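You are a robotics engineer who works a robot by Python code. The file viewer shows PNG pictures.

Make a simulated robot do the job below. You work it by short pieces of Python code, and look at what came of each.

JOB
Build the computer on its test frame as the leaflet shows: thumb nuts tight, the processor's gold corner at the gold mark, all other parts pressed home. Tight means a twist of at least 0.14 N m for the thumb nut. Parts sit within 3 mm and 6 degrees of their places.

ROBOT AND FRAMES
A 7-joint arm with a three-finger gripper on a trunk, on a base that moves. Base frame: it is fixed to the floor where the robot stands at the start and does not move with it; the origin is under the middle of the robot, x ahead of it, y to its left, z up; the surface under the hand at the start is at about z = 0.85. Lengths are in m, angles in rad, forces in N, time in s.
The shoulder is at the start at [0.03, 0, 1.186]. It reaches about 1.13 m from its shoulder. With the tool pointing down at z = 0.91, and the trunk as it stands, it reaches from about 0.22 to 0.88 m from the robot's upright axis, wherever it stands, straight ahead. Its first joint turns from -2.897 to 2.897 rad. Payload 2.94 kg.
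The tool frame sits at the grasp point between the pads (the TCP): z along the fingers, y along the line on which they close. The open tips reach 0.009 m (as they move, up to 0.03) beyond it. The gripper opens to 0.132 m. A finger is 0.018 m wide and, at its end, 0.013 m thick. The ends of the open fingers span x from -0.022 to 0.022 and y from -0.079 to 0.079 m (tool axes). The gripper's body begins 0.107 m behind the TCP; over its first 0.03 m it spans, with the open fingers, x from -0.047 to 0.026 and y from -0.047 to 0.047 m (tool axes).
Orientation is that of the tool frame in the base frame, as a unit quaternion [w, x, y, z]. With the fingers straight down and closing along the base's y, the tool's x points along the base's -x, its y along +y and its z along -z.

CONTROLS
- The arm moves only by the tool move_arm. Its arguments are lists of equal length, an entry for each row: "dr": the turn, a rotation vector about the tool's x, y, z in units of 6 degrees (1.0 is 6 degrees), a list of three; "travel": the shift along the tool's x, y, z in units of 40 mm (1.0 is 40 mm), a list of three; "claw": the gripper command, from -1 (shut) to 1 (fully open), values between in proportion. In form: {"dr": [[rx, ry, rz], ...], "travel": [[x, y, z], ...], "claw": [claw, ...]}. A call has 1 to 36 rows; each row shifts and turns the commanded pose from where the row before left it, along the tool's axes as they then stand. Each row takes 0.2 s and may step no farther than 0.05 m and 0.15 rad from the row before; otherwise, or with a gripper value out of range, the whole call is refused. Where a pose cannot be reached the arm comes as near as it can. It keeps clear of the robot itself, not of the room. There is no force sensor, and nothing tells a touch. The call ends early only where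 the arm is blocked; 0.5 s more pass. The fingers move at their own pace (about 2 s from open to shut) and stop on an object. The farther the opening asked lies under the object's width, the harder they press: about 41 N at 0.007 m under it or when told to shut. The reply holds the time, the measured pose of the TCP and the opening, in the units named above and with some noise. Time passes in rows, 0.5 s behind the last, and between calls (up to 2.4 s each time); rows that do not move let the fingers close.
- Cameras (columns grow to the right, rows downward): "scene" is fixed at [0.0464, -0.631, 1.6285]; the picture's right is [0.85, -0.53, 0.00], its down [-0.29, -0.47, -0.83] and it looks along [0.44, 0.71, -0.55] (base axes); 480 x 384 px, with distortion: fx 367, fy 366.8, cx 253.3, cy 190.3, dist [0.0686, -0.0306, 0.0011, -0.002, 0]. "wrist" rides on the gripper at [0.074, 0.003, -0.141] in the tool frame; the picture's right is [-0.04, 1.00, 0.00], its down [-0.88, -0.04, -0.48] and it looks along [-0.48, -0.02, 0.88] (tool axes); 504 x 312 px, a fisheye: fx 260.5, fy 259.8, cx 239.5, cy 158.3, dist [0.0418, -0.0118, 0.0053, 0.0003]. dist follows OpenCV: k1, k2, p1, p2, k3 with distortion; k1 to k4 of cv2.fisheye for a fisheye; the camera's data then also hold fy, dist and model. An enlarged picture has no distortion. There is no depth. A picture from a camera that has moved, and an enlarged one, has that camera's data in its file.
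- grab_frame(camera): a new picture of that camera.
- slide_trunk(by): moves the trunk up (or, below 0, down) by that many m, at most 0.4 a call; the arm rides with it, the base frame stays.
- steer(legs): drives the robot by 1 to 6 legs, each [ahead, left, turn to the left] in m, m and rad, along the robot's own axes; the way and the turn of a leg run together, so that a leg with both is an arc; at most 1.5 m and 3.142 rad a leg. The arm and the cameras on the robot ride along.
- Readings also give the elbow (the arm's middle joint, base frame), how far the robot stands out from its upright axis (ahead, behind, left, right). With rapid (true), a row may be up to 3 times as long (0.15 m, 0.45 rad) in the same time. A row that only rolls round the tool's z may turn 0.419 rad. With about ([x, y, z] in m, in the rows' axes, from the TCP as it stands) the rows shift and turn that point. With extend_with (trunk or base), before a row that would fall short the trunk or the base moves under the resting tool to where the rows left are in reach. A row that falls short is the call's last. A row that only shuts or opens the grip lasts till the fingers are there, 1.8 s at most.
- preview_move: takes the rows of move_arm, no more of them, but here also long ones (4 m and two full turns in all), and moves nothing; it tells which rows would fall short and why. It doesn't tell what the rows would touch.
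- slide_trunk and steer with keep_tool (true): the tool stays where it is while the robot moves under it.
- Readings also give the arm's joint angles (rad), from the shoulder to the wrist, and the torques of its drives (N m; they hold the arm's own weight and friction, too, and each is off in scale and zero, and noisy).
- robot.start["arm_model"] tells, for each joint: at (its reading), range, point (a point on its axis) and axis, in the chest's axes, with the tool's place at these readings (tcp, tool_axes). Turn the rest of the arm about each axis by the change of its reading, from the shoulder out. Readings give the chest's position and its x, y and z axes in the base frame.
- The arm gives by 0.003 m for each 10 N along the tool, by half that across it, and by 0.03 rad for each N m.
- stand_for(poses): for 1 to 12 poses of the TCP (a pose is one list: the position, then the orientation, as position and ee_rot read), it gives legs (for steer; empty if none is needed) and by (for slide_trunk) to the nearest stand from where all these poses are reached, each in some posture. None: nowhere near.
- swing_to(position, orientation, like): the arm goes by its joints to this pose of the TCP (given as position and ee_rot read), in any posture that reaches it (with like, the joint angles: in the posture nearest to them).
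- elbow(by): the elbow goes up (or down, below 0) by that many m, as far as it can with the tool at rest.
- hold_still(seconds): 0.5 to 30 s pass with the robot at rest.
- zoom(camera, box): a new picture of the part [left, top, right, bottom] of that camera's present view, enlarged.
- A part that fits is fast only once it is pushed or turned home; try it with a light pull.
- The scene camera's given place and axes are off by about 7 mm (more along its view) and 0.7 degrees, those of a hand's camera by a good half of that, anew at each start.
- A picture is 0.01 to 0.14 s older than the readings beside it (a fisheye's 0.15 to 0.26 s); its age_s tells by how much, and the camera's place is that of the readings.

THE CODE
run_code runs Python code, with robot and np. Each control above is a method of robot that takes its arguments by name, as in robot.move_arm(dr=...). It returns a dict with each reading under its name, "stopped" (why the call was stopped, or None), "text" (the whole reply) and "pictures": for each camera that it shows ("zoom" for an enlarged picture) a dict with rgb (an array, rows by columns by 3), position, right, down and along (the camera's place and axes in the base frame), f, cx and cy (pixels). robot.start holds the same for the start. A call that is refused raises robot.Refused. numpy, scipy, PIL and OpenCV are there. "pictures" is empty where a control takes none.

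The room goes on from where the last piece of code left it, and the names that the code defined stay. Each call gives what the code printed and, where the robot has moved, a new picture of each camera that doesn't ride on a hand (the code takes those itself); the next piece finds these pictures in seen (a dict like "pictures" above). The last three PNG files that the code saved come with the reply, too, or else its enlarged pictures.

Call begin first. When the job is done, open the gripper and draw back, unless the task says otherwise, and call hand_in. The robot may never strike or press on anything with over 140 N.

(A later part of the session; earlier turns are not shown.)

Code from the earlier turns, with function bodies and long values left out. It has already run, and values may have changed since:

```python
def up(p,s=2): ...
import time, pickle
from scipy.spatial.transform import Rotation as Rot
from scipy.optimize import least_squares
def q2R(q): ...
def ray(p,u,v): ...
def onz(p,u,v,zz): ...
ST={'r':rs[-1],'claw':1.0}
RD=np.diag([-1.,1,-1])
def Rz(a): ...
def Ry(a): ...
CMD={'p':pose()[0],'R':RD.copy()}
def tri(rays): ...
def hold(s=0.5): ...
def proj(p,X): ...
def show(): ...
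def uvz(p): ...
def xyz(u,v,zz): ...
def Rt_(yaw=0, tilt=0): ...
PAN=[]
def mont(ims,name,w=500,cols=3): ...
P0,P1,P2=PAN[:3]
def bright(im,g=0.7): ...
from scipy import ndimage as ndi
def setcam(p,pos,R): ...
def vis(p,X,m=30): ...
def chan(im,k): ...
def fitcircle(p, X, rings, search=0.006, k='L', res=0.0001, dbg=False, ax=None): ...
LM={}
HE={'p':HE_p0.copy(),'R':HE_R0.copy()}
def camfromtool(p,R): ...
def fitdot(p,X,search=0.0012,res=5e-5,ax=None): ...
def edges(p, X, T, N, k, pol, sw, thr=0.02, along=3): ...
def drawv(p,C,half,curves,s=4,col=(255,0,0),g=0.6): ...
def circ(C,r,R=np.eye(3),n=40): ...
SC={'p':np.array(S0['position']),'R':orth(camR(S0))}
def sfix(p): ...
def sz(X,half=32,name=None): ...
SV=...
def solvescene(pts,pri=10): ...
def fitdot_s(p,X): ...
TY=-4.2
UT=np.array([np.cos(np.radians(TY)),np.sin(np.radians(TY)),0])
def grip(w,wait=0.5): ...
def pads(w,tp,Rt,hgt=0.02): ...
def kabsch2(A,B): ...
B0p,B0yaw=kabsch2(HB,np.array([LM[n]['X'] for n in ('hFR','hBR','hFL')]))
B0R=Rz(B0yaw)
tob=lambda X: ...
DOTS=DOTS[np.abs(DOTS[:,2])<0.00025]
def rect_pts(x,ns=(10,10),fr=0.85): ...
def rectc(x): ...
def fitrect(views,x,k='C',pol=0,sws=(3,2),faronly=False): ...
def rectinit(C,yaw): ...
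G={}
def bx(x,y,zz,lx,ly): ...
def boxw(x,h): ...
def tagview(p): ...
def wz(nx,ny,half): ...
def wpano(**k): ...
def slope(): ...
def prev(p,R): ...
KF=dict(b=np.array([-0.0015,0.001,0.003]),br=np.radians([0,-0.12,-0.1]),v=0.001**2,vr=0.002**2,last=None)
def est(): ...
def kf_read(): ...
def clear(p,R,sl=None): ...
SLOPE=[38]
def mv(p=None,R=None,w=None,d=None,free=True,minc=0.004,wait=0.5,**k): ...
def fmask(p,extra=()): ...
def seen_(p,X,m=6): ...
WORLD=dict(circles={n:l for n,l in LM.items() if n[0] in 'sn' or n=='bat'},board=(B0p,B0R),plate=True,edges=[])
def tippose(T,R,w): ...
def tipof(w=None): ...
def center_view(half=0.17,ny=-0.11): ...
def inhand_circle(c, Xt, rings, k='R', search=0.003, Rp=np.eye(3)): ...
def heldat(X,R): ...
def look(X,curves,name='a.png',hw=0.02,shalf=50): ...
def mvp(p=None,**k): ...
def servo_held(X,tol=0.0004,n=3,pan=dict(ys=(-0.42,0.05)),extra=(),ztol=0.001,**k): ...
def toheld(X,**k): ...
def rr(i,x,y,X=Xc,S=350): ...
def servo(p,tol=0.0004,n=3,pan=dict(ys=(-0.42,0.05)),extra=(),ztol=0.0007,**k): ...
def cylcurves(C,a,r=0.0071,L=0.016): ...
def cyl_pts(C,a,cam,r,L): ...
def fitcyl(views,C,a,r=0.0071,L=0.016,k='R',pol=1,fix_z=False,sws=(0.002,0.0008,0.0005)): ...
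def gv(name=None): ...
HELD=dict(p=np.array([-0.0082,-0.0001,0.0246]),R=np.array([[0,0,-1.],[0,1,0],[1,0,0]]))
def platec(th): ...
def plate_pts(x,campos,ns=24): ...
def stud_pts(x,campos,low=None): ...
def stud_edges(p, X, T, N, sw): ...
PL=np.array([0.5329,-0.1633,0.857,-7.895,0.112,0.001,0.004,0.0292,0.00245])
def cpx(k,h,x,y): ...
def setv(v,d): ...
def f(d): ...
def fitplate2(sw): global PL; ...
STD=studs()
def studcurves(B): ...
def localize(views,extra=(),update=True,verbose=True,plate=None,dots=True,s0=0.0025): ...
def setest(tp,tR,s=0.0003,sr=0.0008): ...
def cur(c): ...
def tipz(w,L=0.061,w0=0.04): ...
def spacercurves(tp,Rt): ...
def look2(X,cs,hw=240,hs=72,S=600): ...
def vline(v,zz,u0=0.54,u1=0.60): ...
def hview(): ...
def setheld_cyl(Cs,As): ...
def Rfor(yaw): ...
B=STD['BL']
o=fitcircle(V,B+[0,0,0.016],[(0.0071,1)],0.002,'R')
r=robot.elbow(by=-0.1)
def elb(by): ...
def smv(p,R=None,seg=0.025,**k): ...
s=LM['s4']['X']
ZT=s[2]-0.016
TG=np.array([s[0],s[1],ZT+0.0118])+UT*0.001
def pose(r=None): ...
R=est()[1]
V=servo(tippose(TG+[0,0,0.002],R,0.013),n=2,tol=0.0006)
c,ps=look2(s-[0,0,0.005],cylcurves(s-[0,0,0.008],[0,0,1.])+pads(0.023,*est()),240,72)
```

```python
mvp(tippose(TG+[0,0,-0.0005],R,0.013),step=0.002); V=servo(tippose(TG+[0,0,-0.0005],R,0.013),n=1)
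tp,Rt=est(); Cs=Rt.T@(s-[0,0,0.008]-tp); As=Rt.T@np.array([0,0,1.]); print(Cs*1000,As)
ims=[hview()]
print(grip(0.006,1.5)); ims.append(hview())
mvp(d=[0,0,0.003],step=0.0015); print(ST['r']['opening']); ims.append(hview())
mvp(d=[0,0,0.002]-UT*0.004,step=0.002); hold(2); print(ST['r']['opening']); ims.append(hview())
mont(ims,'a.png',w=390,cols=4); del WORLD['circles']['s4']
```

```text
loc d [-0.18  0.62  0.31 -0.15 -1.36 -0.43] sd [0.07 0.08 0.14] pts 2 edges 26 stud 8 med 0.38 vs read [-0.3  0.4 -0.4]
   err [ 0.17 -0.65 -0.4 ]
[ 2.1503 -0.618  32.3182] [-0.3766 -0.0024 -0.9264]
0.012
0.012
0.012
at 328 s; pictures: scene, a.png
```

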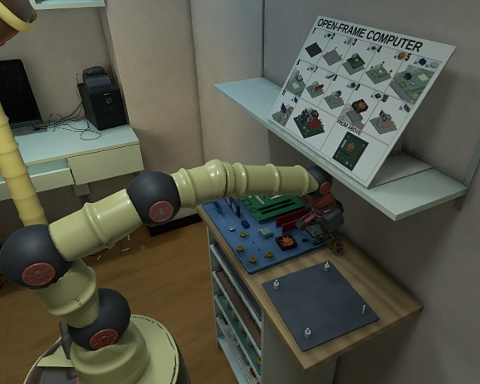

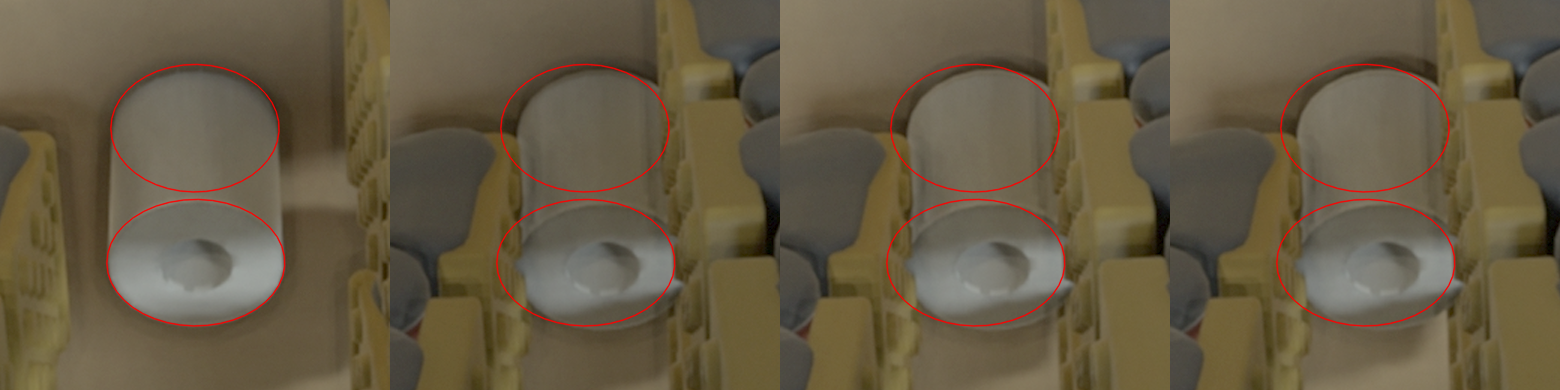

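```python
Cs=Cs+np.array([-0.00035,0.00135,0]); setheld_cyl(Cs,As); R=est()[1]
smv(tippose(TG-UT*0.03+[0,0,0.011],R,0.013),step=0.008)
smv(tippose(TG-UT*0.07+[0,0,0.02],R,0.013),step=0.01)
smv(tippose(TG-UT*0.125+[0,0,0.046],R,0.013),step=0.012); ims=[hview()]
B=STD['BR']; R=Rfor(0)
smv(heldat(B+[0,0,0.038]-UT*0.03,R),R,seg=0.08); V=servo(est()[0],n=1)
toheld(B+[0,0,0.034],step=0.008); V=servo_held(B+[0,0,0.034])
c,ps=look2(B+[0,0,0.03],studcurves(B)+spacercurves(*est()),200,60); print(slope())
```

```text
slope 16.4 clear 0.013 dev [ 1.2 -0.  -0.1]
slope 17.6 clear 0.0225 dev [-0.6 -1.  -1. ]
slope 16.8 clear 0.0597 dev [ 0.2  1.4 -0.8]
slope 15.5 clear 0.0606 dev [ 0.4  1.  -2.1]
loc d [ 0.08  0.04 -0.36  0.24  0.61 -0.22] sd [0.19 0.09 0.18] pts 1 edges 62 stud 21 med 0.24 vs read [-0.  -0.3  0.2]
   err [-0.08 -0.04  0.36]
loc d [ 0.55 -0.13 -0.14  0.68 -0.29 -0.55] sd [0.32 0.1  0.31] pts 0 edges 55 stud 13 med 0.15 vs read [ 0.9  0.1 -0.4]
   err [-0.4   0.22 -0.02]
loc d [ 0.37 -0.24 -0.1   0.16 -0.16 -0.16] sd [0.32 0.09 0.31] pts 0 edges 55 stud 13 med 0.11 vs read [ 0.9  0.  -0.5]
   err [-0.44  0.27  0.09]
loc d [ 0.22  0.2   0.51  0.03 -0.05  0.04] sd [0.32 0.1  0.32] pts 0 edges 55 stud 13 med 0.12 vs read [-0.1 -0.2 -0.1]
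   err [-0.35 -0.25 -0.63]
15.195051186019157
at 344 s; pictures: scene, a.png
```

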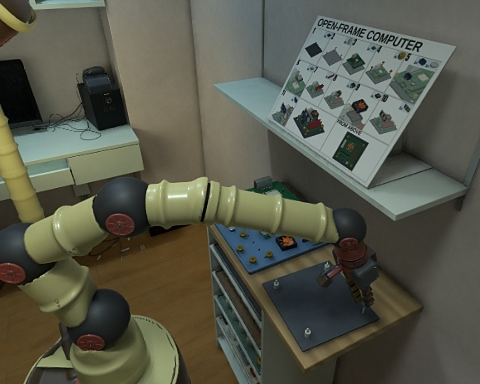

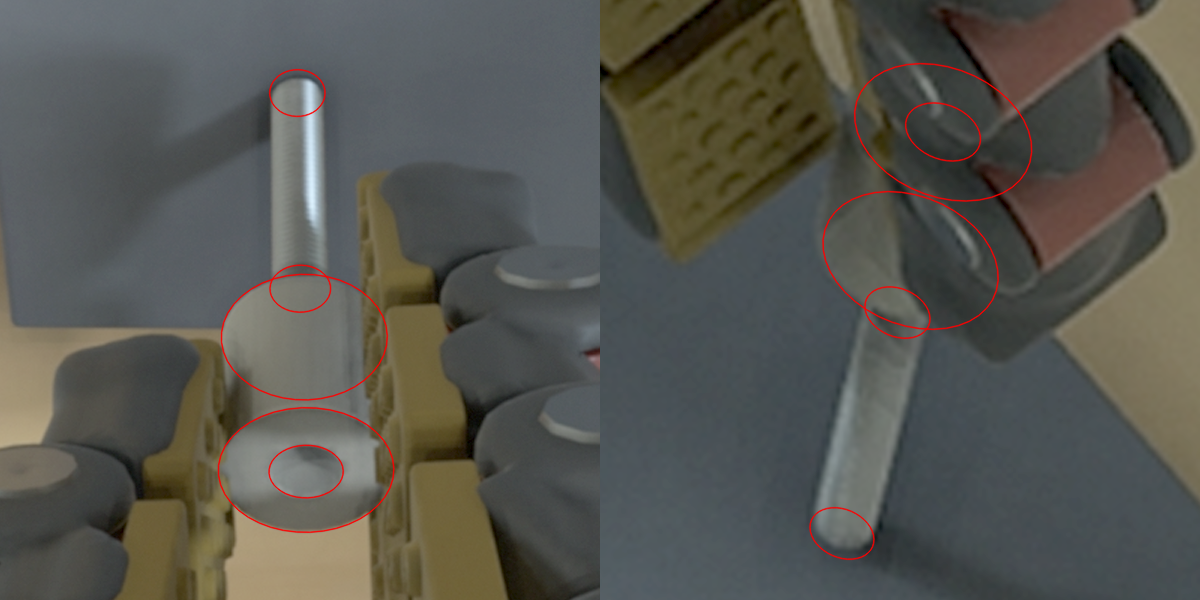

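```python
toheld(B+[0,0,0.027],step=0.002); V=servo_held(B+[0,0,0.027],n=1); ims=[hview()]
e=B+[0,0,0.027]-(est()[0]+est()[1]@HELD['p'])
if abs(e[2])<0.001:
    toheld(B+[0,0,0.017],step=0.003); V=servo_held(B+[0,0,0.017],n=1); ims.append(hview())
mont(ims,'a.png',w=390,cols=2)
```

```text
loc d [ 0.41 -0.57  0.5   0.24 -0.19 -0.42] sd [0.34 0.1  0.34] pts 0 edges 49 stud 9 med 0.13 vs read [ 0.2 -0.6  1.2]
   err [-0.46  0.56 -0.28]
loc d [ 0.39 -0.23  0.29  0.2  -0.22 -0.46] sd [0.33 0.1  0.32] pts 0 edges 48 stud 9 med 0.11 vs read [ 0.5 -0.8 -0.1]
   err [-0.41  0.02 -0.44]
at 347 s; pictures: scene, a.png
```

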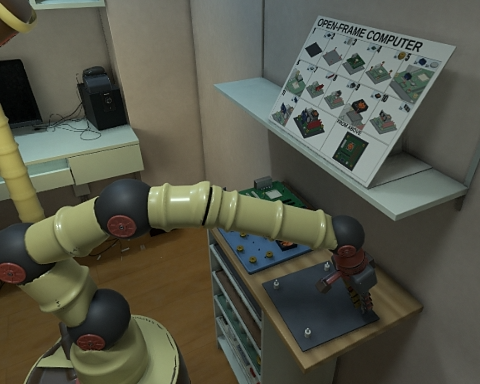

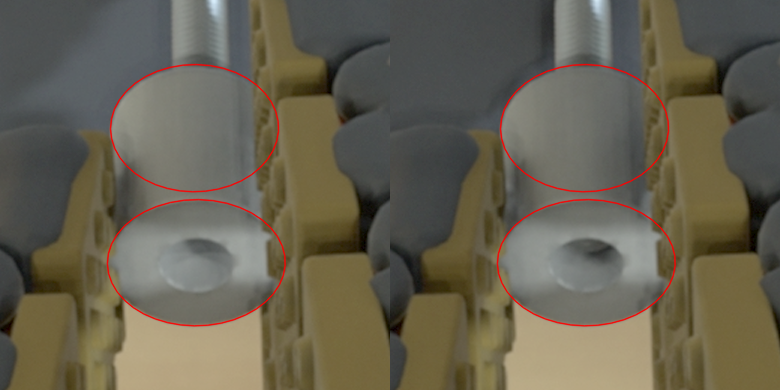

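```python
toheld(B+[0,0,0.004],step=0.003); print(grip(0.024,0.7))
mvp(d=-est()[1][:,2]*0.05,step=0.012); WORLD['low']['BR']=0.019
smv(xyz(0.47,-0.12,0.98),Rt_(0,0),seg=0.1,w=0.10)
V=wpano(); localize(V)
for k in STD:
    o=fitcircle(V,STD[k]+[0,0,0.016],[(0.0071,1)],0.002,'R'); print(k,((o['X']-STD[k])*1000).round(2),o['q']); WORLD['circles']['s'+k]=dict(X=o['X'],rings=[(0.0071,1)],k='R',sig=2)
mont([drawv(V,STD[k]+[0,0,0.012],70,studcurves(STD[k])+[circ(STD[k]+[0,0,0.016],0.0071),circ(STD[k],0.0071)],2.5) for k in STD],'a.png',w=350,cols=4)
pickle.dump(dict(HE=HE,SC=SC,PL=PL,LM=LM,DOTS=DOTS,G=G,B0=(B0p,B0R),KF=KF,CMD=CMD),open('state.pkl','wb'))
```

```text
0.024
slope 9.7 clear 0.0692 dev [0.7 2.4 1.6]
loc d [ 0.1   0.57  0.36 -1.08 -3.49 -0.02] sd [0.08 0.14 0.11] pts 2 edges 155 stud 37 med 0.2 vs read [-0.1  0.   0. ]
FL [-0.35 -0.47 16.  ] 0.7916666666666666
FR [ 0.62  0.3  16.  ] 0.8611111111111112
BL [ 0.39  0.56 16.  ] 0.8333333333333334
BR [ 0.21  0.1  16.  ] 0.8472222222222222
at 356 s; pictures: scene, a.png
```

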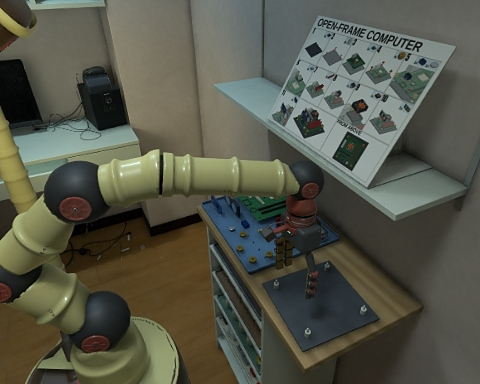

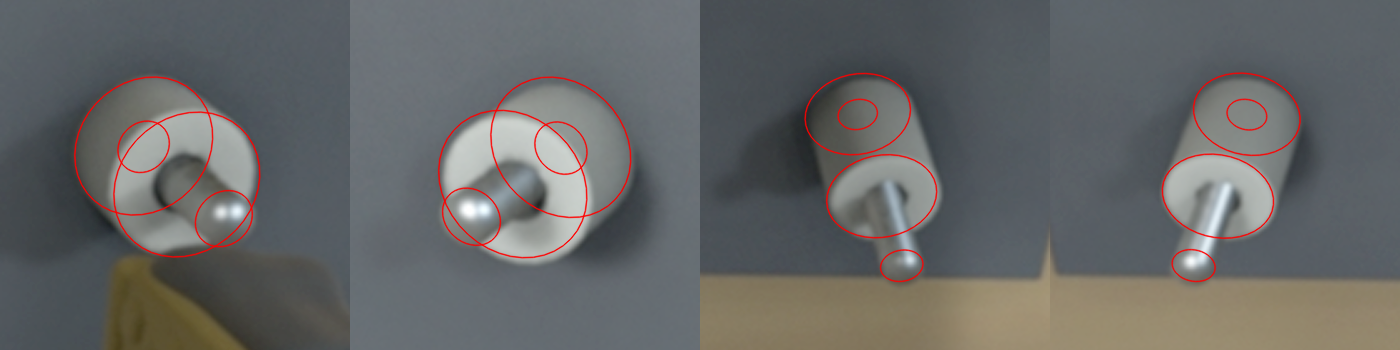

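```python
q=sfix(SV[2])
for a,b in [((1025,927),(265,103)),((1094,926),(251,90)),((1083,1074),(343,65)),((1012,1075),(360,78)),((966,912),(298,143)),((961,1004),(358,126)),((832,899),(313,175)),((838,1070),(428,142))]:
    X,e=tri([ray(P1,*a),ray(q,*b)]); print((tob(X)*1000).round(1),e)
io=bx(24,83.5,32,64,23)
cs=boxw(io,0.032)+[circ(B0p+B0R@np.array([xx,0.060,0.009]),0.003) for xx in (0.003,0.0135,0.024,0.0345,0.045)]
mont([drawv(q,io[:3]-[0,0,0.015],80,cs,3.5),drawv(P1,io[:3]-[0,0,0.015],160,cs,1.75)],'a.png',w=560,cols=2)
mont([drawv(V0,X,h,[],280/h) for V0,X,h in [(sfix(SV[1]),B0p+B0R@np.array([-0.095,-0.085,-0.01]),60)]]+[bright(sz(B0p+B0R@np.array([0.08,-0.09,-0.01]))['rgb'])],'b.png',w=500,cols=2)
```

```text
[-13.   72.4  34.8] [0.5, 0.5]
[-10.9  94.3  32.4] [0.28, 0.28]
[58.4 97.8 29.8] [0.71, 0.71]
[56.  73.1 32.7] [0.68, 0.68]
[ 4.2 60.   7.2] [0.19, 0.19]
[47.9 59.9  6.9] [0.16, 0.16]
[-10.9  14.2  14.9] [0.42, 0.42]
[71.6 14.3 13.7] [0.35, 0.35]
at 356 s; pictures: a.png, b.png
```

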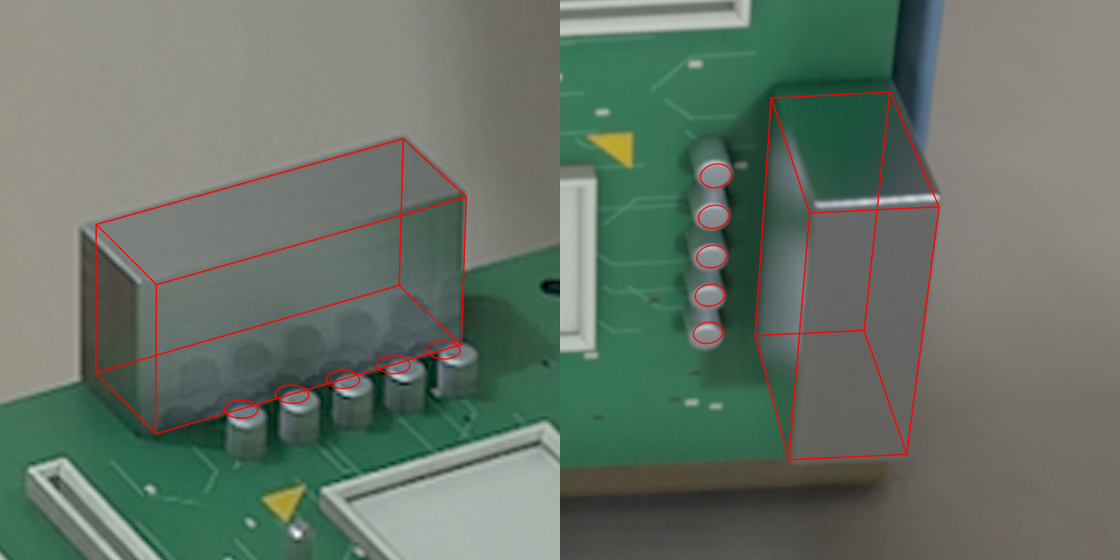

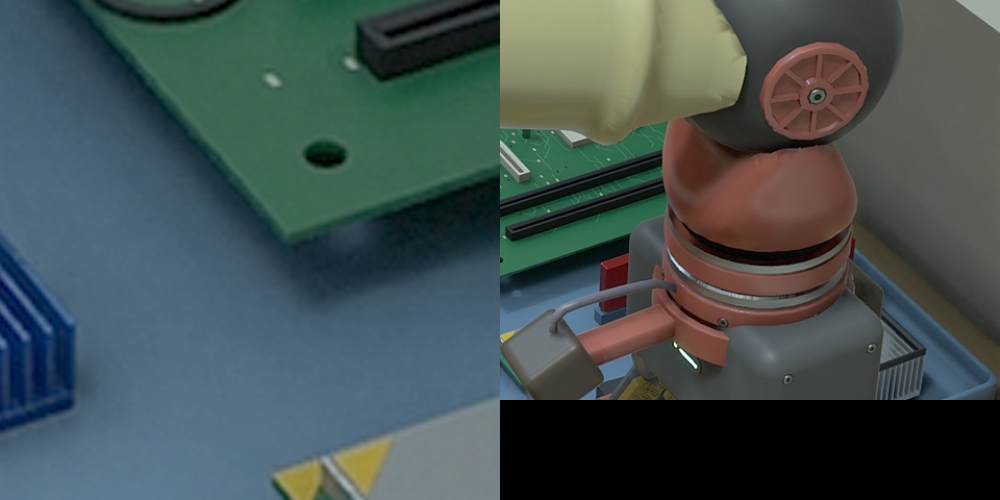

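```python
RB=Rz(B0yaw)@Ry(-30)@RD
TG=B0p+B0R@np.array([0.018,0.0835,0.0155])
SLOPE[0]=20
print([round(clear(tippose(TG+[0,0,h]-UT*a,RB,0.022),RB),4) for a,h in ((0,0),(0,0.035),(0.025,0.04),(0.06,0.08))])
mv(xyz(0.47,0.1,1.0),Rt_(0,10),w=0.036)
smv(tippose(TG-RB[:,2]*0.10,RB,0.022),RB,seg=0.1); show()
SV+= [sz(STD[k]+[0,0,0.016]) for k in STD]
pts=[];nms=[]
for i,p in enumerate(SV):
    sfix(p)
    src={n:LM[n] for n in ('s1','s2','s3','s4','bat')} if i<8 else {n:l for n,l in WORLD['circles'].items() if n[0]=='s'}
    for nm,l in src.items():
        if not vis(p,l['X'],25): continue
        o=fitcircle(p,l['X'],l['rings'],0.001,'B' if nm!='bat' else 'R')
        if o and o['q']>0.5: pts.append((i,l['X'],o['uv'])); nms.append(nm)
for X in (B0p+DOTS@B0R.T)[::2]:
    o=fitdot_s(SV[2],X)
    if o is not None: pts.append((2,X,o)); nms.append('d')
e=solvescene(pts); print([(n,*x.round(1).tolist()) for n,x in zip(nms,e) if n!='d'])
V=wpano(); localize(V); mont([bright(V['rgb'])],'a.png',w=800,cols=1)
```

```text
[0.0411, 0.0231, 0.043, 0.0416]
slope 9.4 clear 0.0312 dev [-2.2  2.3 -0.3]
t 364.1 p [0.6283, 0.3625, 1.0008] q [0.258, 0.035, 0.965, -0.008] open 0.0355 err [1.1 5.1 0.5] [ 0.29  0.12 -0.17] base [-0.001, 0.0004, -0.003] [0.0034, 0.0036, 0.9444]
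26 [-6.05 -1.03 13.73  2.03  0.01 -1.77] med px 0.08
[('s1', 0.2, -0.1), ('bat', 0.1, 0.1), ('s1', -0.1, -0.4), ('s2', -0.0, -0.3), ('bat', 0.0, -0.1), ('s2', 0.1, 0.1), ('s3', -0.1, -0.5), ('s4', -0.4, -0.3), ('s3', 0.1, -0.3), ('sFL', -0.1, 0.1), ('sFR', 0.0, 0.3), ('sBL', -0.2, -0.2), ('sBR', 0.2, 0.5)]
loc d [ 0.66  0.6  -1.18 -0.28  1.    2.78] sd [0.09 0.09 0.13] pts 26 edges 0 stud 0 med 0.22 vs read [ 1.2  0.1 -1.1]
at 364 s; pictures: scene, a.png
```

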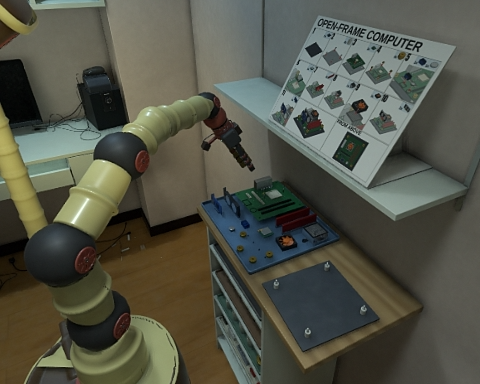

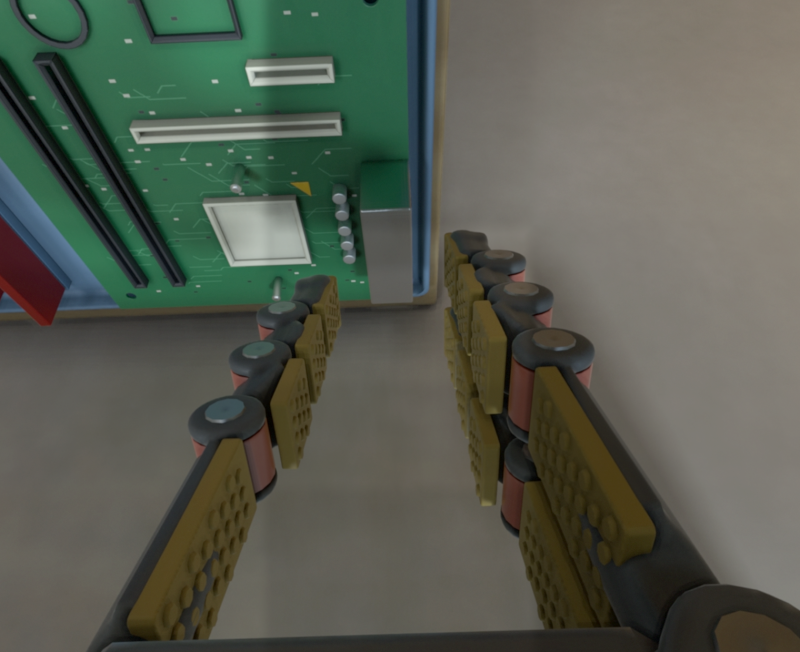

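```python
smv(tippose(TG-RB[:,2]*0.035,RB,0.022),RB,seg=0.04,step=0.015); V=servo(tippose(TG-RB[:,2]*0.035,RB,0.022),n=1)
smv(tippose(TG,RB,0.022),step=0.008); V=servo(tippose(TG,RB,0.022),n=2,tol=0.0006)
io=bx(22.5,83.5,32,68,23)
c,ps=look2(TG,boxw(io,0.032)+pads(0.036,*est()),250,100)
```

```text
slope 14.3 clear 0.0409 dev [ 0.3 -0.7  0.5]
loc d [ 0.78 -0.62  0.87  0.17  1.24  2.91] sd [0.07 0.06 0.1 ] pts 22 edges 0 stud 0 med 0.26 vs read [ 0.6 -0.2  0.6]
   err [-0.92  0.98 -1.09]
slope 16.7 clear 0.0411 dev [-1.   0.3 -0.6]
loc d [ 0.45 -0.16  0.73 -0.27  0.6   0.54] sd [0.07 0.06 0.11] pts 15 edges 0 stud 0 med 0.35 vs read [ 1.1 -0.4  1.2]
   err [-0.13  0.05 -0.52]
at 370 s; pictures: scene, a.png
```

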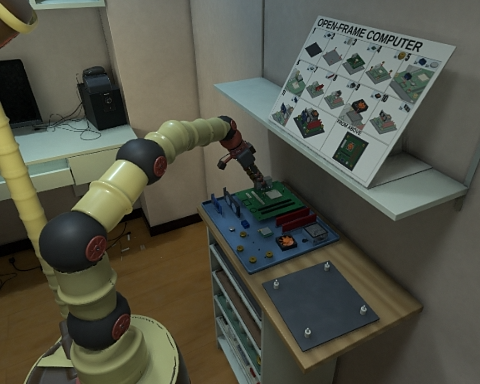

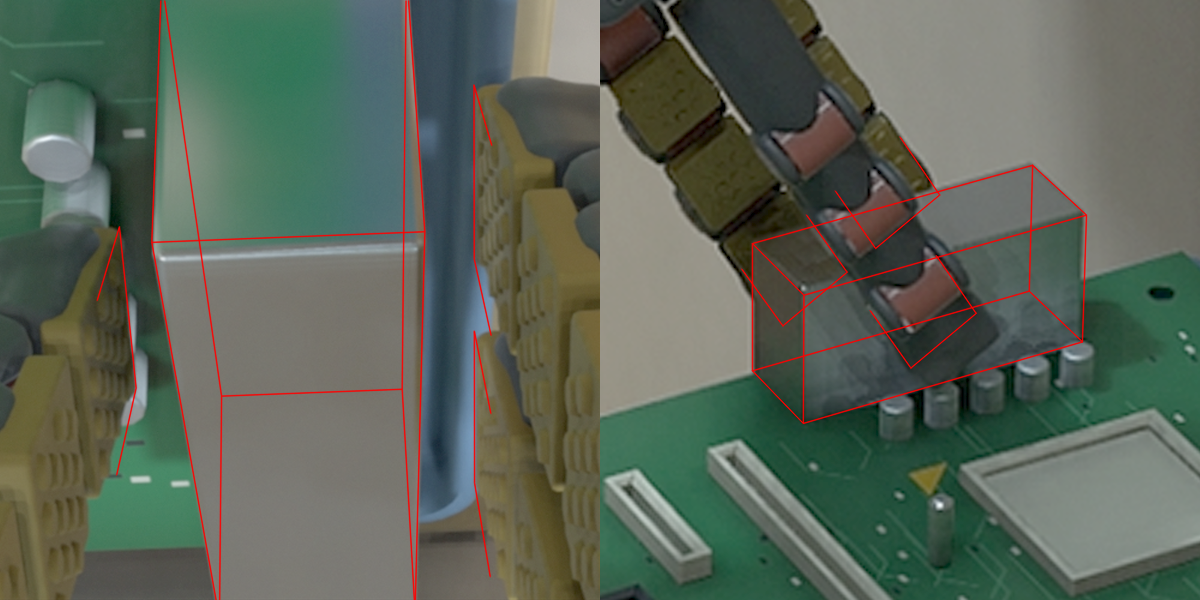

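```python
def boardfit(views,Bp,BR,s0=0.0025,pri=(3,0.02),verbose=True,dots=None):
    dots=DOTS if dots is None else dots
    x=np.zeros(6); un=lambda x:(Bp+x[:3]*1e-3,Rot.from_rotvec(x[3:]*1e-3).as_matrix()@BR)
    for it,s in enumerate((s0,0.001,0.0008)):
        p_,R_=un(x); Xd=p_+dots@R_.T; ob=[]
        for v in views:
            m=seen_(v,Xd,14)
            for k in np.nonzero(m)[0]:
                if v.get('scene'):
                    o=fitdot_s(v,Xd[k])
                    if o is not None: ob.append((v,k,o,0.3))
                else:
                    o=fitdot(v,Xd[k],s,ax=(R_[:,0],R_[:,1]))
                    if o: ob.append((v,k,o['uv'],0.3*v['f']/1000))
        def fun(x):
            p_,R_=un(x); r=np.concatenate([(proj(v,p_+R_@dots[k])[0]-uv)/sg for v,k,uv,sg in ob]); c=4 if it==0 else 1.5
            return np.r_[np.sign(r)*c*np.sqrt(np.log1p((r/c)**2)),x[:3]/pri[0],x[3:]*1e-3/pri[1]]
        so=least_squares(fun,x); x=so.x
    if verbose: print('board d',x.round(2),'sd',np.sqrt(np.diag(np.linalg.inv(so.jac.T@so.jac))).round(2),'n',len(ob),'med',np.median(np.abs(so.fun)).round(2))
    return un(x)
tp,Rt=est(); HELD=dict(p=Rt.T@(B0p-tp),R=Rt.T@B0R); WORLD['board']=None
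def heldpose(): tp,Rt=est(); return tp+Rt@HELD['p'],Rt@HELD['R']
def inhand_board(V=None):
    V=V or wpano(xs=(-0.6,-0.2),ys=(-0.42,0.0)); cur(V); V['mask']=fmask(V); p_,R_=boardfit([V],*heldpose()); tp,Rt=est(); HELD['p']=Rt.T@(p_-tp); HELD['R']=Rt.T@R_
    print('board',uvz(p_),'rpy',Rot.from_matrix(R_).as_euler('xyz',degrees=True).round(2),'inhand',(HELD['p']*1000).round(2)); return V
print(grip(0.010,1.5)); inhand_board(); print(ST['r']['joint torques'])
mvp(d=[0,0,0.006],step=0.002); inhand_board(); print(ST['r']['opening'],ST['r']['joint torques'])
hold(2); V=inhand_board()
ps=sz(B0p,45); mont([bright(up(ps))],'a.png',w=800,cols=1)
```

```text
0.0226
board d [ 0.81 -0.14 -0.15  1.94 -0.02  6.9 ] sd [0.04 0.04 0.05 0.6  0.61 0.31] n 20 med 0.23
board [0.6491 0.3236 0.8727] rpy [ 0.11  0.01 -3.8 ] inhand [ 23.22 -83.56  35.23]
[-0.37, -28.64, -24.48, -11.29, -0.76, -0.07, -0.25]
board d [-0.03  0.01 -0.01  0.19  0.22 -0.37] sd [0.04 0.04 0.05 0.6  0.6  0.31] n 20 med 0.26
board [0.6488 0.3236 0.8784] rpy [ 0.15  0.05 -3.89] inhand [ 23.26 -83.55  35.22]
0.0226 [-0.43, -29.98, -26.18, -13.18, -0.73, -0.21, -0.41]
board d [-0.02  0.02 -0.02  0.21  0.08 -0.23] sd [0.04 0.04 0.05 0.6  0.6  0.31] n 20 med 0.21
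board [0.6488 0.3236 0.8784] rpy [ 0.16  0.05 -3.9 ] inhand [ 23.28 -83.54  35.23]
at 376 s; pictures: scene, a.png
```

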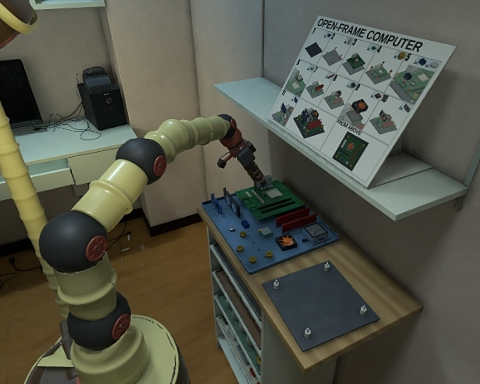

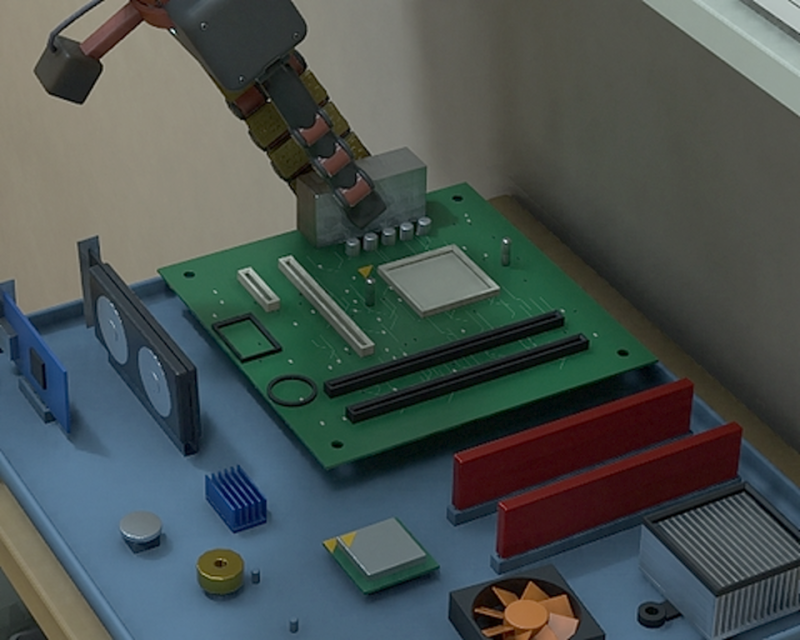

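```python
def toboard(p,R=None,**k):
    Rt=est()[1] if R is None else R@HELD['R'].T
    return smv(np.array(p)-Rt@HELD['p'],None if R is None else Rt,**k)
toboard(xyz(0.642,0.3236,0.908),step=0.008,seg=0.05); inhand_board()
toboard(xyz(0.635,0.14,0.908),step=0.012,seg=0.1)
ps=sz(heldpose()[0],50); 
FRp=np.array([PL[0],PL[1],PL[2]+0.016+0.0018]); FRR=Rz(PL[3])
toboard(xyz(0.59,0.0,0.908),step=0.012,seg=0.1)
toboard(FRp+[0,0,0.03],FRR,step=0.012,seg=0.15); hold(1); inhand_board()
V=wpano(xs=(-0.5,0,0.5,0.95),ys=(-0.42,0.05)); cur(V)
ps2=sz(FRp,56); mont([bright(V['rgb'])],'a.png',w=1000,cols=1); mont([bright(ps['rgb']),bright(ps2['rgb'])],'b.png',w=600,cols=2)
```

```text
slope 13.7 clear 0.029 dev [ 0.2  0.8 -1.6]
board d [-0.01  0.   -0.02  0.15 -0.03 -0.14] sd [0.04 0.04 0.05 0.6  0.61 0.31] n 20 med 0.21
board [0.642  0.3239 0.9074] rpy [ 0.14  0.01 -3.95] inhand [ 23.3  -83.54  35.24]
slope 18.6 clear 0.0363 dev [-0.6 -1.6 -0.5]
slope 20.3 clear 0.0743 dev [ 1.1  0.3 -0.8]
slope 20.6 clear 0.1021 dev [-2.  -0.4 -0.4]
board d [-0.06  0.05 -0.12  1.02 -0.17 -0.81] sd [0.04 0.04 0.05 0.59 0.62 0.31] n 20 med 0.19
board [ 0.5417 -0.1243  0.904 ] rpy [-0.01  0.02 -7.88] inhand [ 23.41 -83.5   35.31]
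at 390 s; pictures: scene, a.png, b.png
```

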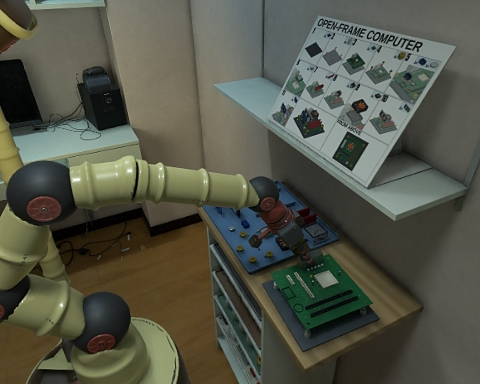

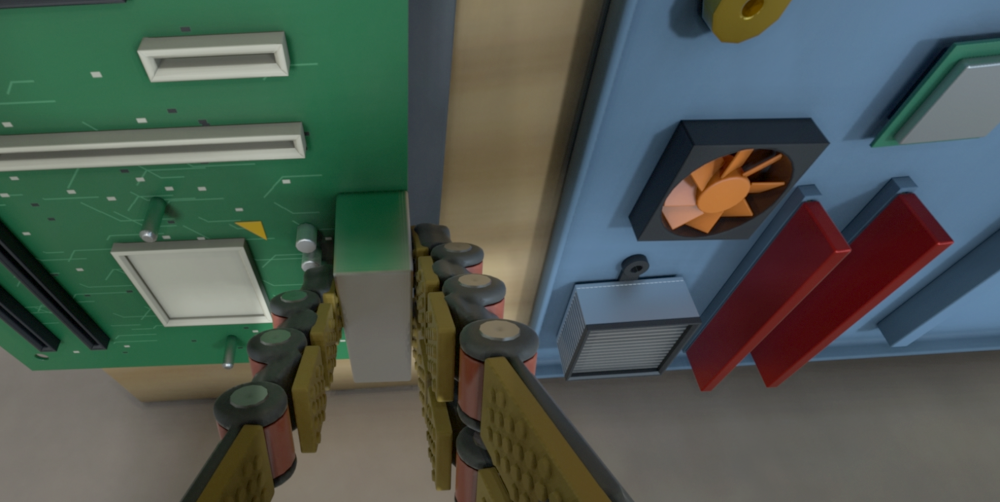

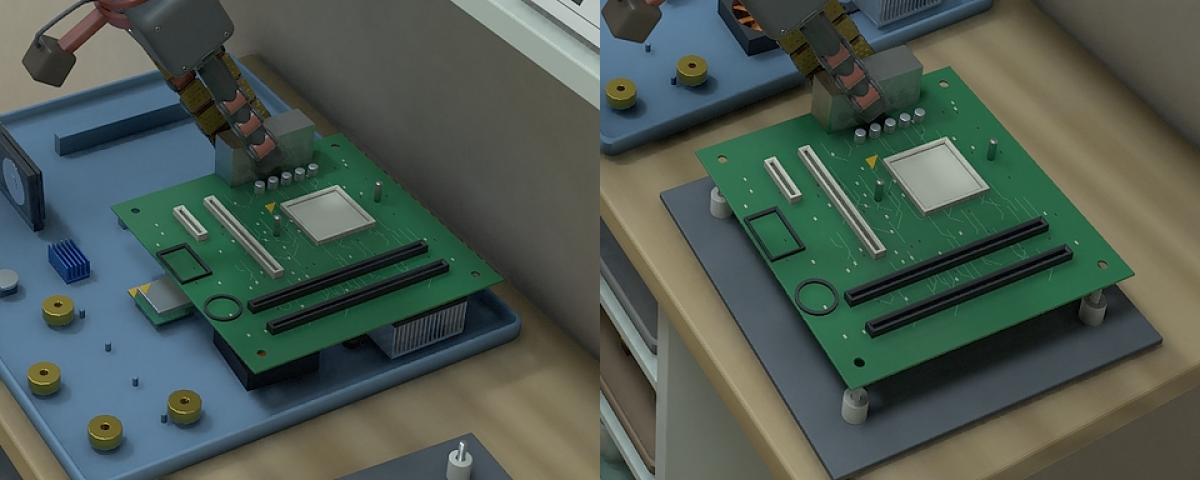

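```python
TVW=[PAN[i] for i in (0,1,3,4,5,6,7,8,9,10,11,12,15,16,17)]
def fitz(C2d,zs,k,pol,yaw=TY):
    best=None
    for zz in zs:
        x=rectinit([onz(P0,*u,zz) for u in C2d],yaw); sc=0
        for p in TVW:
            X,T,N=rect_pts(x,(6,6),0.7); m=np.array([vis(p,a,10) for a in X])
            if m.sum()<4: continue
            ok,uv,n=edges(p,X[m],T[m],N[m],k,pol,2,thr=0.04,along=2); sc+=ok.sum()
        if best is None or sc>best[0]: best=(sc,x)
    return best[1]
for nm,C2d,zs,k,pol,yw in [('fan',[(601,728),(769,733),(764,866),(607,861)],np.arange(0.862,0.874,0.001),'C',0,-8),('hs',[(575,999),(748,992),(752,1115),(595,1122)],np.arange(0.876,0.892,0.001),'C',0,TY),('cpu',[(843,629),(977,622),(972,735),(846,742)],np.arange(0.859,0.867,0.001),'Gn',1,TY),('ihs',[(860,651),(964,646),(962,734),(861,738)],np.arange(0.862,0.871,0.001),'C',0,TY),('ramA',[(828,875),(848,874),(855,1156),(838,1157)],np.arange(0.884,0.896,0.001),'Rn',1,TY),('ramB',[(959,868),(980,867),(963,1150),(947,1151)],np.arange(0.884,0.896,0.001),'Rn',1,TY)]:
    x=fitz(C2d,zs,k,pol,yw); y=fitrect(TVW,x,k,pol,sws=(4,3,2),faronly=nm.startswith('ram')); G[nm]=y; print(nm,uvz(x[:3]),uvz(y[:3]),round(y[3]-TY,2),(y[4:]*2000).round(2))
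cs=[rectc(G[n]) for n in ('fan','hs','cpu','ihs','ramA','ramB')]
mont([drawv(PAN[i],xyz(0.64,0.12,0.87),h,cs,350/h) for i,h in ((10,380),(16,300))],'a.png',w=700,cols=2)
```

```text
fan [0.5876 0.1041 0.868 ] [0.5875 0.1037 0.8688] -5.28 [51.63 51.99]
hs [0.6882 0.089  0.883 ] [0.6878 0.0887 0.8832] 0.17 [61.35 58.1 ]
cpu [0.5532 0.1759 0.862 ] [0.5534 0.1757 0.8618] 0.02 [40.26 40.3 ]
ihs [0.5532 0.1758 0.868 ] [0.5533 0.1757 0.8674] 0.28 [30.5  30.67]
ramA [0.6692 0.1508 0.89  ] [0.6687 0.1507 0.89  ] 0.08 [131.52   6.39]
ramB [0.6698 0.191  0.889 ] [0.6688 0.1907 0.8903] 0.08 [130.35   5.88]
at 390 s; pictures: a.png
```

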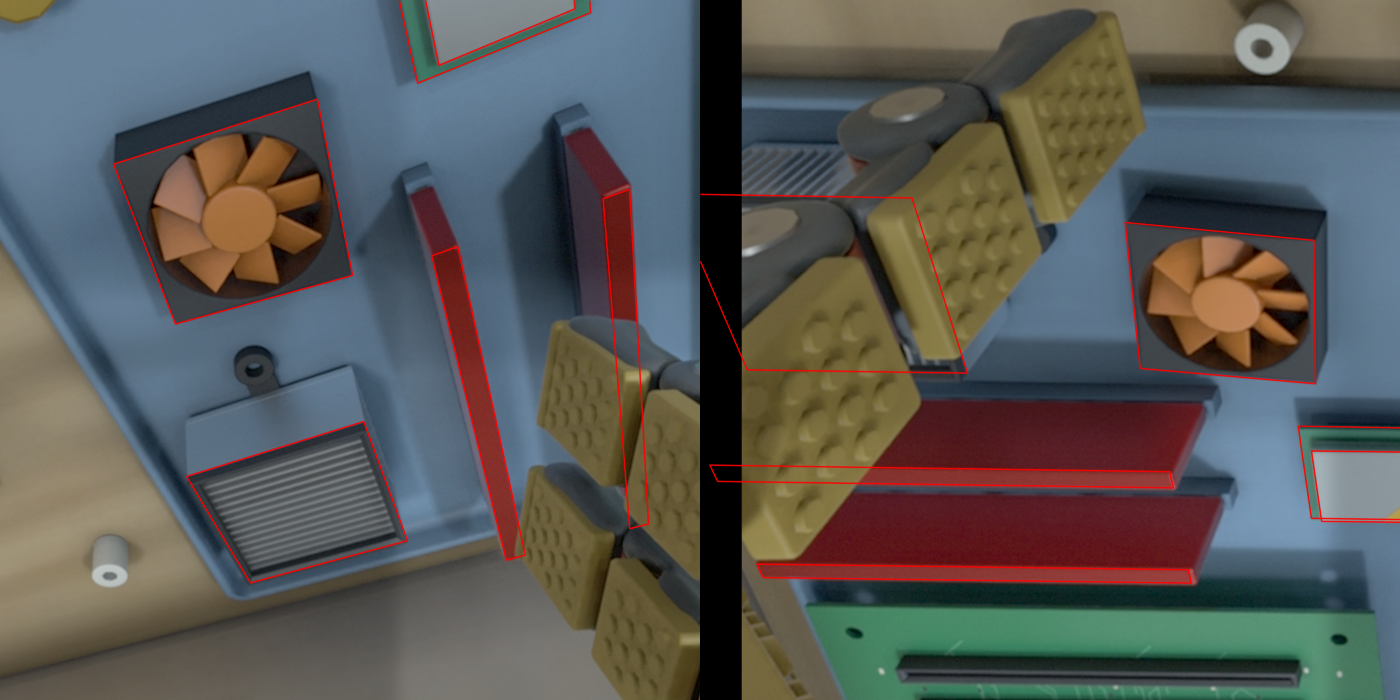

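```python
def rectfeat(nm,k,pol,faronly=False):
    def fn(cam):
        x=G[nm]; X,T,N=rect_pts(x,tuple(int(np.clip(h/0.003,2,12)) for h in x[4:]),0.75)
        m=np.sum((cam-X)*N,1)<0 if faronly else np.ones(len(X),bool)
        return X[m],T[m],N[m],k,pol
    fn.nm=nm; return fn
WORLD['edges']=[rectfeat('fan','C',0,True),rectfeat('cpu','Gn',1,True),rectfeat('ramA','Rn',1,True),rectfeat('ramB','Rn',1,True)]
_loc=localize
def localize(views,extra=(),update=True,verbose=True,plate=None,dots=True,s0=0.0025,spts=()):
    if isinstance(views,dict): views=[views]
    p0,R0=est(); sp=max(np.sqrt(KF['v']),0.0006); sr=max(np.sqrt(KF['vr']),0.0012); x=np.zeros(6)
    plate=WORLD['plate'] if plate is None else plate
    def setall(x):
        tp=p0+x[:3]*1e-3; tR=Rot.from_rotvec(x[3:]*1e-3).as_matrix()@R0
        for v in views: v['tool']=(tp,tR); setcam(v,*camfromtool(tp,tR))
        return tp,tR
    setall(x)
    for v in views: v['mask']=fmask(v,extra); v['f32']=v['rgb'].astype(np.float32)
    for it,(s,sw) in enumerate([(s0,s0*4400),(0.001,4),(0.001,3)]):
        pts=[];eds=[];ns=0
        for v in views:
            k=v['f']/1000
            for nm,l in WORLD['circles'].items():
                dv=v['position']-l['X']
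                if dv[2]/np.linalg.norm(dv)>0.5 and seen_(v,circ(l['X'],l['rings'][0][0],n=12)).mean()>0.8:
                    o=fitcircle(v,l['X'],l['rings'],s,l['k'])
                    if o and o['q']>0.5: pts.append((v,l['X'],o['uv'],0.5*l.get('sig',1)*k))
            if WORLD['board'] is not None and dots:
                Xd=WORLD['board'][0]+DOTS@WORLD['board'][1].T; dv=v['position']-Xd
                for X in Xd[seen_(v,Xd,14)&(dv[:,2]/np.linalg.norm(dv,axis=1)>0.45)]:
                    o=fitdot(v,X,s0 if it==0 else 0.0008)
                    if o: pts.append((v,X,o['uv'],0.35*k))
            if plate:
                X,T,N=plate_pts(PL,v['position'],40); m=seen_(v,X,sw+5)
                if m.any():
                    X,T,N=X[m],T[m],N[m]; ok,uv,n=edges(v,X,T,N,'RB',-1,int(sw*k+0.5),thr=0.05)
                    if ok.any(): eds.append((v,X[ok],uv[ok],n[ok],(0.9 if WORLD['board'] is None else 1.8)*k))
                if it>0 and WORLD['studs']:
                    X,T,N=stud_pts(PL,v['position'],WORLD['low']); m=seen_(v,X,sw+8)
                    if m.any():
                        X,T,N=X[m],T[m],N[m]; ok,uv,n=stud_edges(v,X,T,N,int(sw*k+0.5)); ns+=ok.sum()
                        if ok.any(): eds.append((v,X[ok],uv[ok],n[ok],1.1*k))
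            for fn in WORLD['edges']:
                X,T,N,ch,pol=fn(v['position'])
                if not len(X): continue
                m=seen_(v,X,sw+5)
                if m.any():
                    X,T,N=X[m],T[m],N[m]; ok,uv,n=edges(v,X,T,N,ch,pol,int(sw*k+0.5),thr=0.05)
                    if ok.any(): eds.append((v,X[ok],uv[ok],n[ok],1.2*k))
        def fun(x):
            tp,tR=setall(x); r=[((proj(v,X)[0]-uv)/sg) for v,X,uv,sg in pts]+[np.sum((proj(v,X)-uv)*n,1)/sg for v,X,uv,n,sg in eds]+[(proj(v,tp+tR@Xt)[0]-uv)/sg for v,Xt,uv,sg in spts]
            r=np.concatenate(r) if r else np.zeros(0); c=3 if it==0 else 1.5
            return np.r_[np.sign(r)*c*np.sqrt(np.log1p((r/c)**2)),x[:3]*1e-3/sp,x[3:]*1e-3/sr]
        so=least_squares(fun,x); x=so.x; setall(x)
    for v in views: del v['f32']
    sd=np.sqrt(np.diag(np.linalg.inv(so.jac.T@so.jac))); tp,tR=views[0]['tool']
    if verbose: print('loc d',x.round(2),'sd',sd[:3].round(2),'pts',len(pts),'edges',sum(len(e[1]) for e in eds),'med',np.median(np.abs(so.fun)).round(2),'vs read',((tp-pose()[0])*1000).round(1))
    if update: setest(tp,tR,max(sd[:3].max(),0.15)*1e-3,max(sd[3:].max(),0.4)*1e-3)
    return tp,tR
def scene_dots(Bp,BR,offs=((0.04,0.03),(-0.04,0.03),(-0.02,-0.05))):
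    out=[];vs=[]
    for a in offs:
        v=sz(Bp+BR@np.array([*a,0])); vs.append(v); Xd=Bp+DOTS@BR.T; idx=np.nonzero(seen_(v,Xd,16))[0]
        g=chan(v['rgb'],'R'); g=ndi.gaussian_filter(g,1)-ndi.median_filter(g,11); uv=proj(v,Xd[idx])
        sh=np.arange(-9,9.1,0.5); sc=np.array([[np.minimum(ndi.map_coordinates(g,[uv[:,1]+b,uv[:,0]+a_],order=1),40).sum() for a_ in sh] for b in sh]); i,j=np.unravel_index(sc.argmax(),sc.shape)
        v2=dict(v); v2['cx']=v['cx']+sh[j]; v2['cy']=v['cy']+sh[i]
        for k in idx:
            o=fitdot_s(v2,Xd[k])
            if o is not None: out.append((v,k,o))
    return out,vs
def boardhull(): return [HELD['p']+np.array([[a*0.096,b*0.096,h] for a in(-1,1) for b in(-1,1) for h in(-0.002,0.001)])@HELD['R'].T,HELD['p']+np.array([[a,b,h] for a in(-0.012,0.057) for b in(0.071,0.096) for h in(0,0.033)])@HELD['R'].T]
def locboard():
    V=wpano(xs=(-0.5,0,0.45,0.85),ys=(-0.42,0.0)); inhand_board(V)
    ob,vs=scene_dots(*heldpose()); sp=[(v,HELD['p']+HELD['R']@DOTS[k],o,0.6) for v,k,o in ob]
    localize(V,boardhull(),spts=sp); tp,Rt=est(); r=np.array([proj(v,tp+Rt@Xt)[0]-o for v,Xt,o,_ in sp]); print(len(sp),'scene res',np.median(r,0).round(2),np.median(np.abs(r)).round(2))
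    p_,R_=heldpose(); hs=np.array([[a*0.082,b*0.082,0] for a,b in((-1,1),(-1,-1),(1,1),(1,-1))])
    print('holes FL FR BL BR minus seat (mm)',((p_+hs@R_.T-FRp-hs@FRR.T)*1000).round(2).tolist()); return V
WORLD['studs']=False; WORLD['circles']={n:l for n,l in WORLD['circles'].items() if n[0]!='s'}
V=locboard()
```

```text
board d [-0.01 -0.02 -0.02 -0.19 -0.07 -0.11] sd [0.06 0.06 0.07 0.77 0.87 0.33] n 15 med 0.23
board [ 0.5417 -0.1244  0.9039] rpy [-0.02  0.01 -7.89] inhand [ 23.43 -83.52  35.32]
loc d [ 0.68  0.26  0.74 -2.56  1.11  1.27] sd [0.06 0.05 0.08] pts 0 edges 62 med 0.13 vs read [1.  0.3 0.8]
63 scene res [-0.02  0.04] 0.07
holes FL FR BL BR minus seat (mm) [[-1.15, -0.39, 30.38], [-0.88, -0.42, 30.89], [-1.11, -0.12, 30.23], [-0.84, -0.15, 30.74]]
at 390 s; pictures: 1168_zoom.png, 1169_zoom.png, 1170_zoom.png
```

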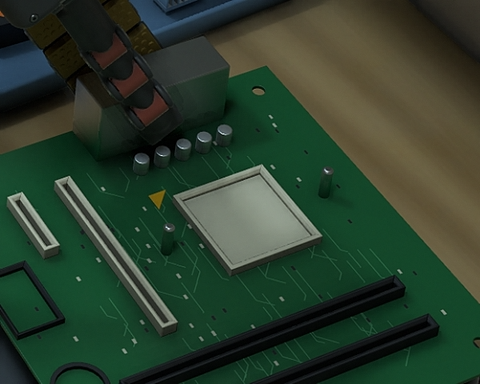

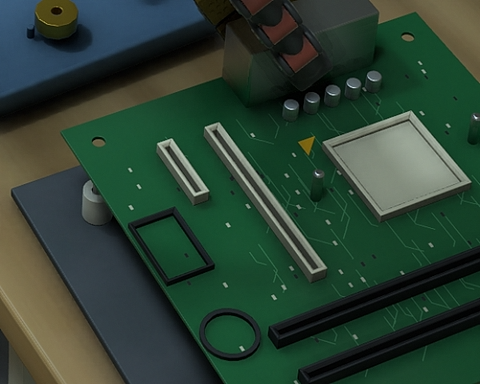

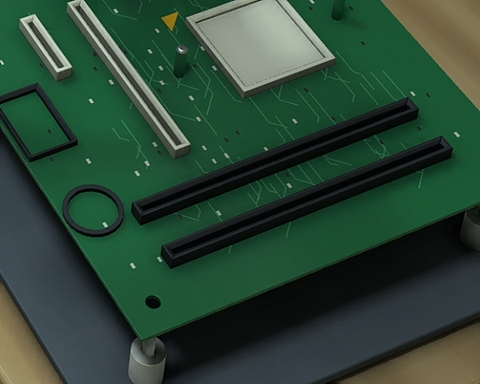

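```python
def holes_img(name='a.png'):
    p_,R_=heldpose(); ims=[]
    for k,(a,b) in dict(FL=(-1,1),FR=(-1,-1),BL=(1,1),BR=(1,-1)).items():
        v=sz(STD[k]+[0,0,0.025]); ims.append(drawv(v,STD[k]+[0,0,0.026],35,[circ(p_+R_@np.array([a*0.082,b*0.082,0]),0.003,R_),circ(STD[k]+[0,0,PL[7]],0.0025)],5))
    mont(ims,name,w=350,cols=4)
toboard(FRp+[0,0,0.0168],step=0.004); V=locboard()
for i in range(2):
    e=FRp+[0,0,0.0163]-heldpose()[0]
    if np.linalg.norm(e[:2])<0.0004: break
    mvp(d=e*0.85); V=locboard()
holes_img()
```

```text
slope 22.4 clear 0.111 dev [ 0.1  0.4 -1.7]
board d [-0.01  0.01 -0.    0.18 -0.03 -0.03] sd [0.06 0.06 0.07 0.77 0.87 0.33] n 15 med 0.22
board [ 0.5434 -0.1237  0.8908] rpy [-0.16  0.05 -7.81] inhand [ 23.44 -83.51  35.32]
loc d [ 0.18 -0.51 -0.06 -0.05 -0.01 -0.01] sd [0.06 0.05 0.07] pts 0 edges 60 med 0.16 vs read [ 0.1 -0.8  1.3]
67 scene res [ 0.02 -0.02] 0.1
holes FL FR BL BR minus seat (mm) [[0.05, -0.54, 16.23], [0.32, -0.58, 16.7], [0.09, -0.27, 16.09], [0.36, -0.31, 16.56]]
board d [-0.    0.   -0.01  0.01  0.03 -0.08] sd [0.06 0.06 0.07 0.77 0.87 0.33] n 15 med 0.2
board [ 0.5434 -0.1239  0.8905] rpy [-0.16  0.05 -7.81] inhand [ 23.45 -83.51  35.32]
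loc d [ 0.02 -0.05 -0.07 -0.24  0.18 -0.12] sd [0.06 0.05 0.08] pts 0 edges 60 med 0.18 vs read [ 0.4 -0.2  0.9]
58 scene res [0.02 0.01] 0.11
holes FL FR BL BR minus seat (mm) [[-0.14, -0.21, 15.99], [0.11, -0.24, 16.48], [-0.1, 0.04, 15.83], [0.14, 0.01, 16.32]]
at 393 s; pictures: scene, a.png
```

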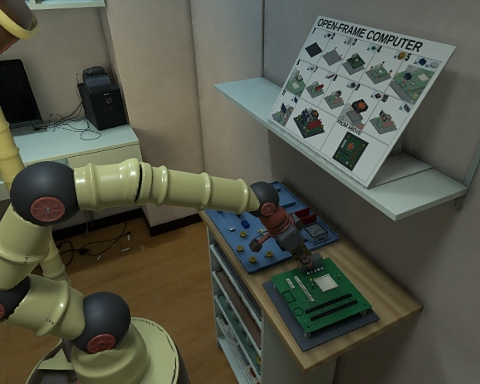

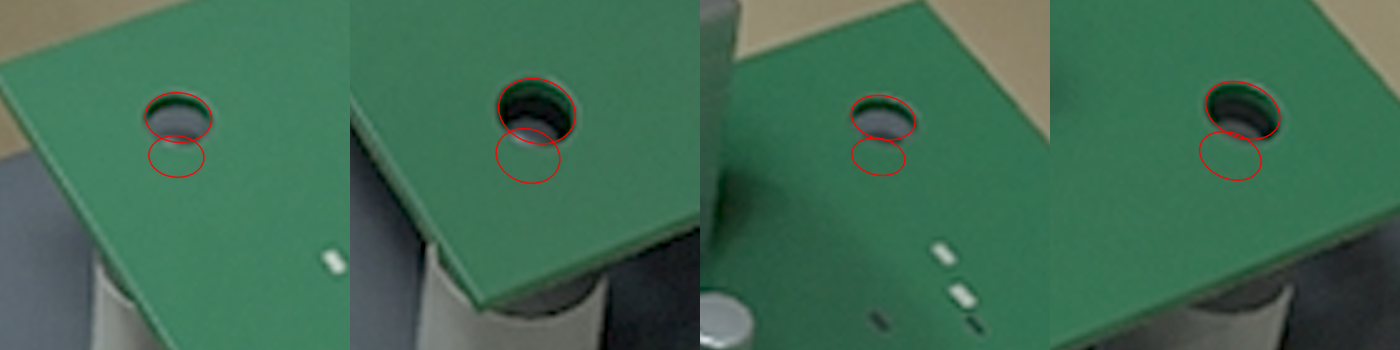

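```python
toboard(FRp+[0,0,0.011],step=0.0015); V=locboard(); holes_img()
```

```text
slope 23.0 clear 0.1153 dev [-0.1  0.   0.1]
board d [-0.01  0.   -0.01  0.05 -0.02 -0.12] sd [0.06 0.06 0.07 0.77 0.87 0.33] n 15 med 0.21
board [ 0.5434 -0.1238  0.8853] rpy [-0.16  0.05 -7.83] inhand [ 23.46 -83.51  35.33]
loc d [-0.27 -0.3   0.85 -0.19 -0.17  0.03] sd [0.06 0.05 0.07] pts 1 edges 59 med 0.17 vs read [-0.2 -0.3  0.8]
60 scene res [0.01 0.01] 0.09
holes FL FR BL BR minus seat (mm) [[-0.41, -0.4, 11.67], [-0.17, -0.43, 12.15], [-0.37, -0.16, 11.55], [-0.13, -0.19, 12.03]]
at 394 s; pictures: scene, a.png
```

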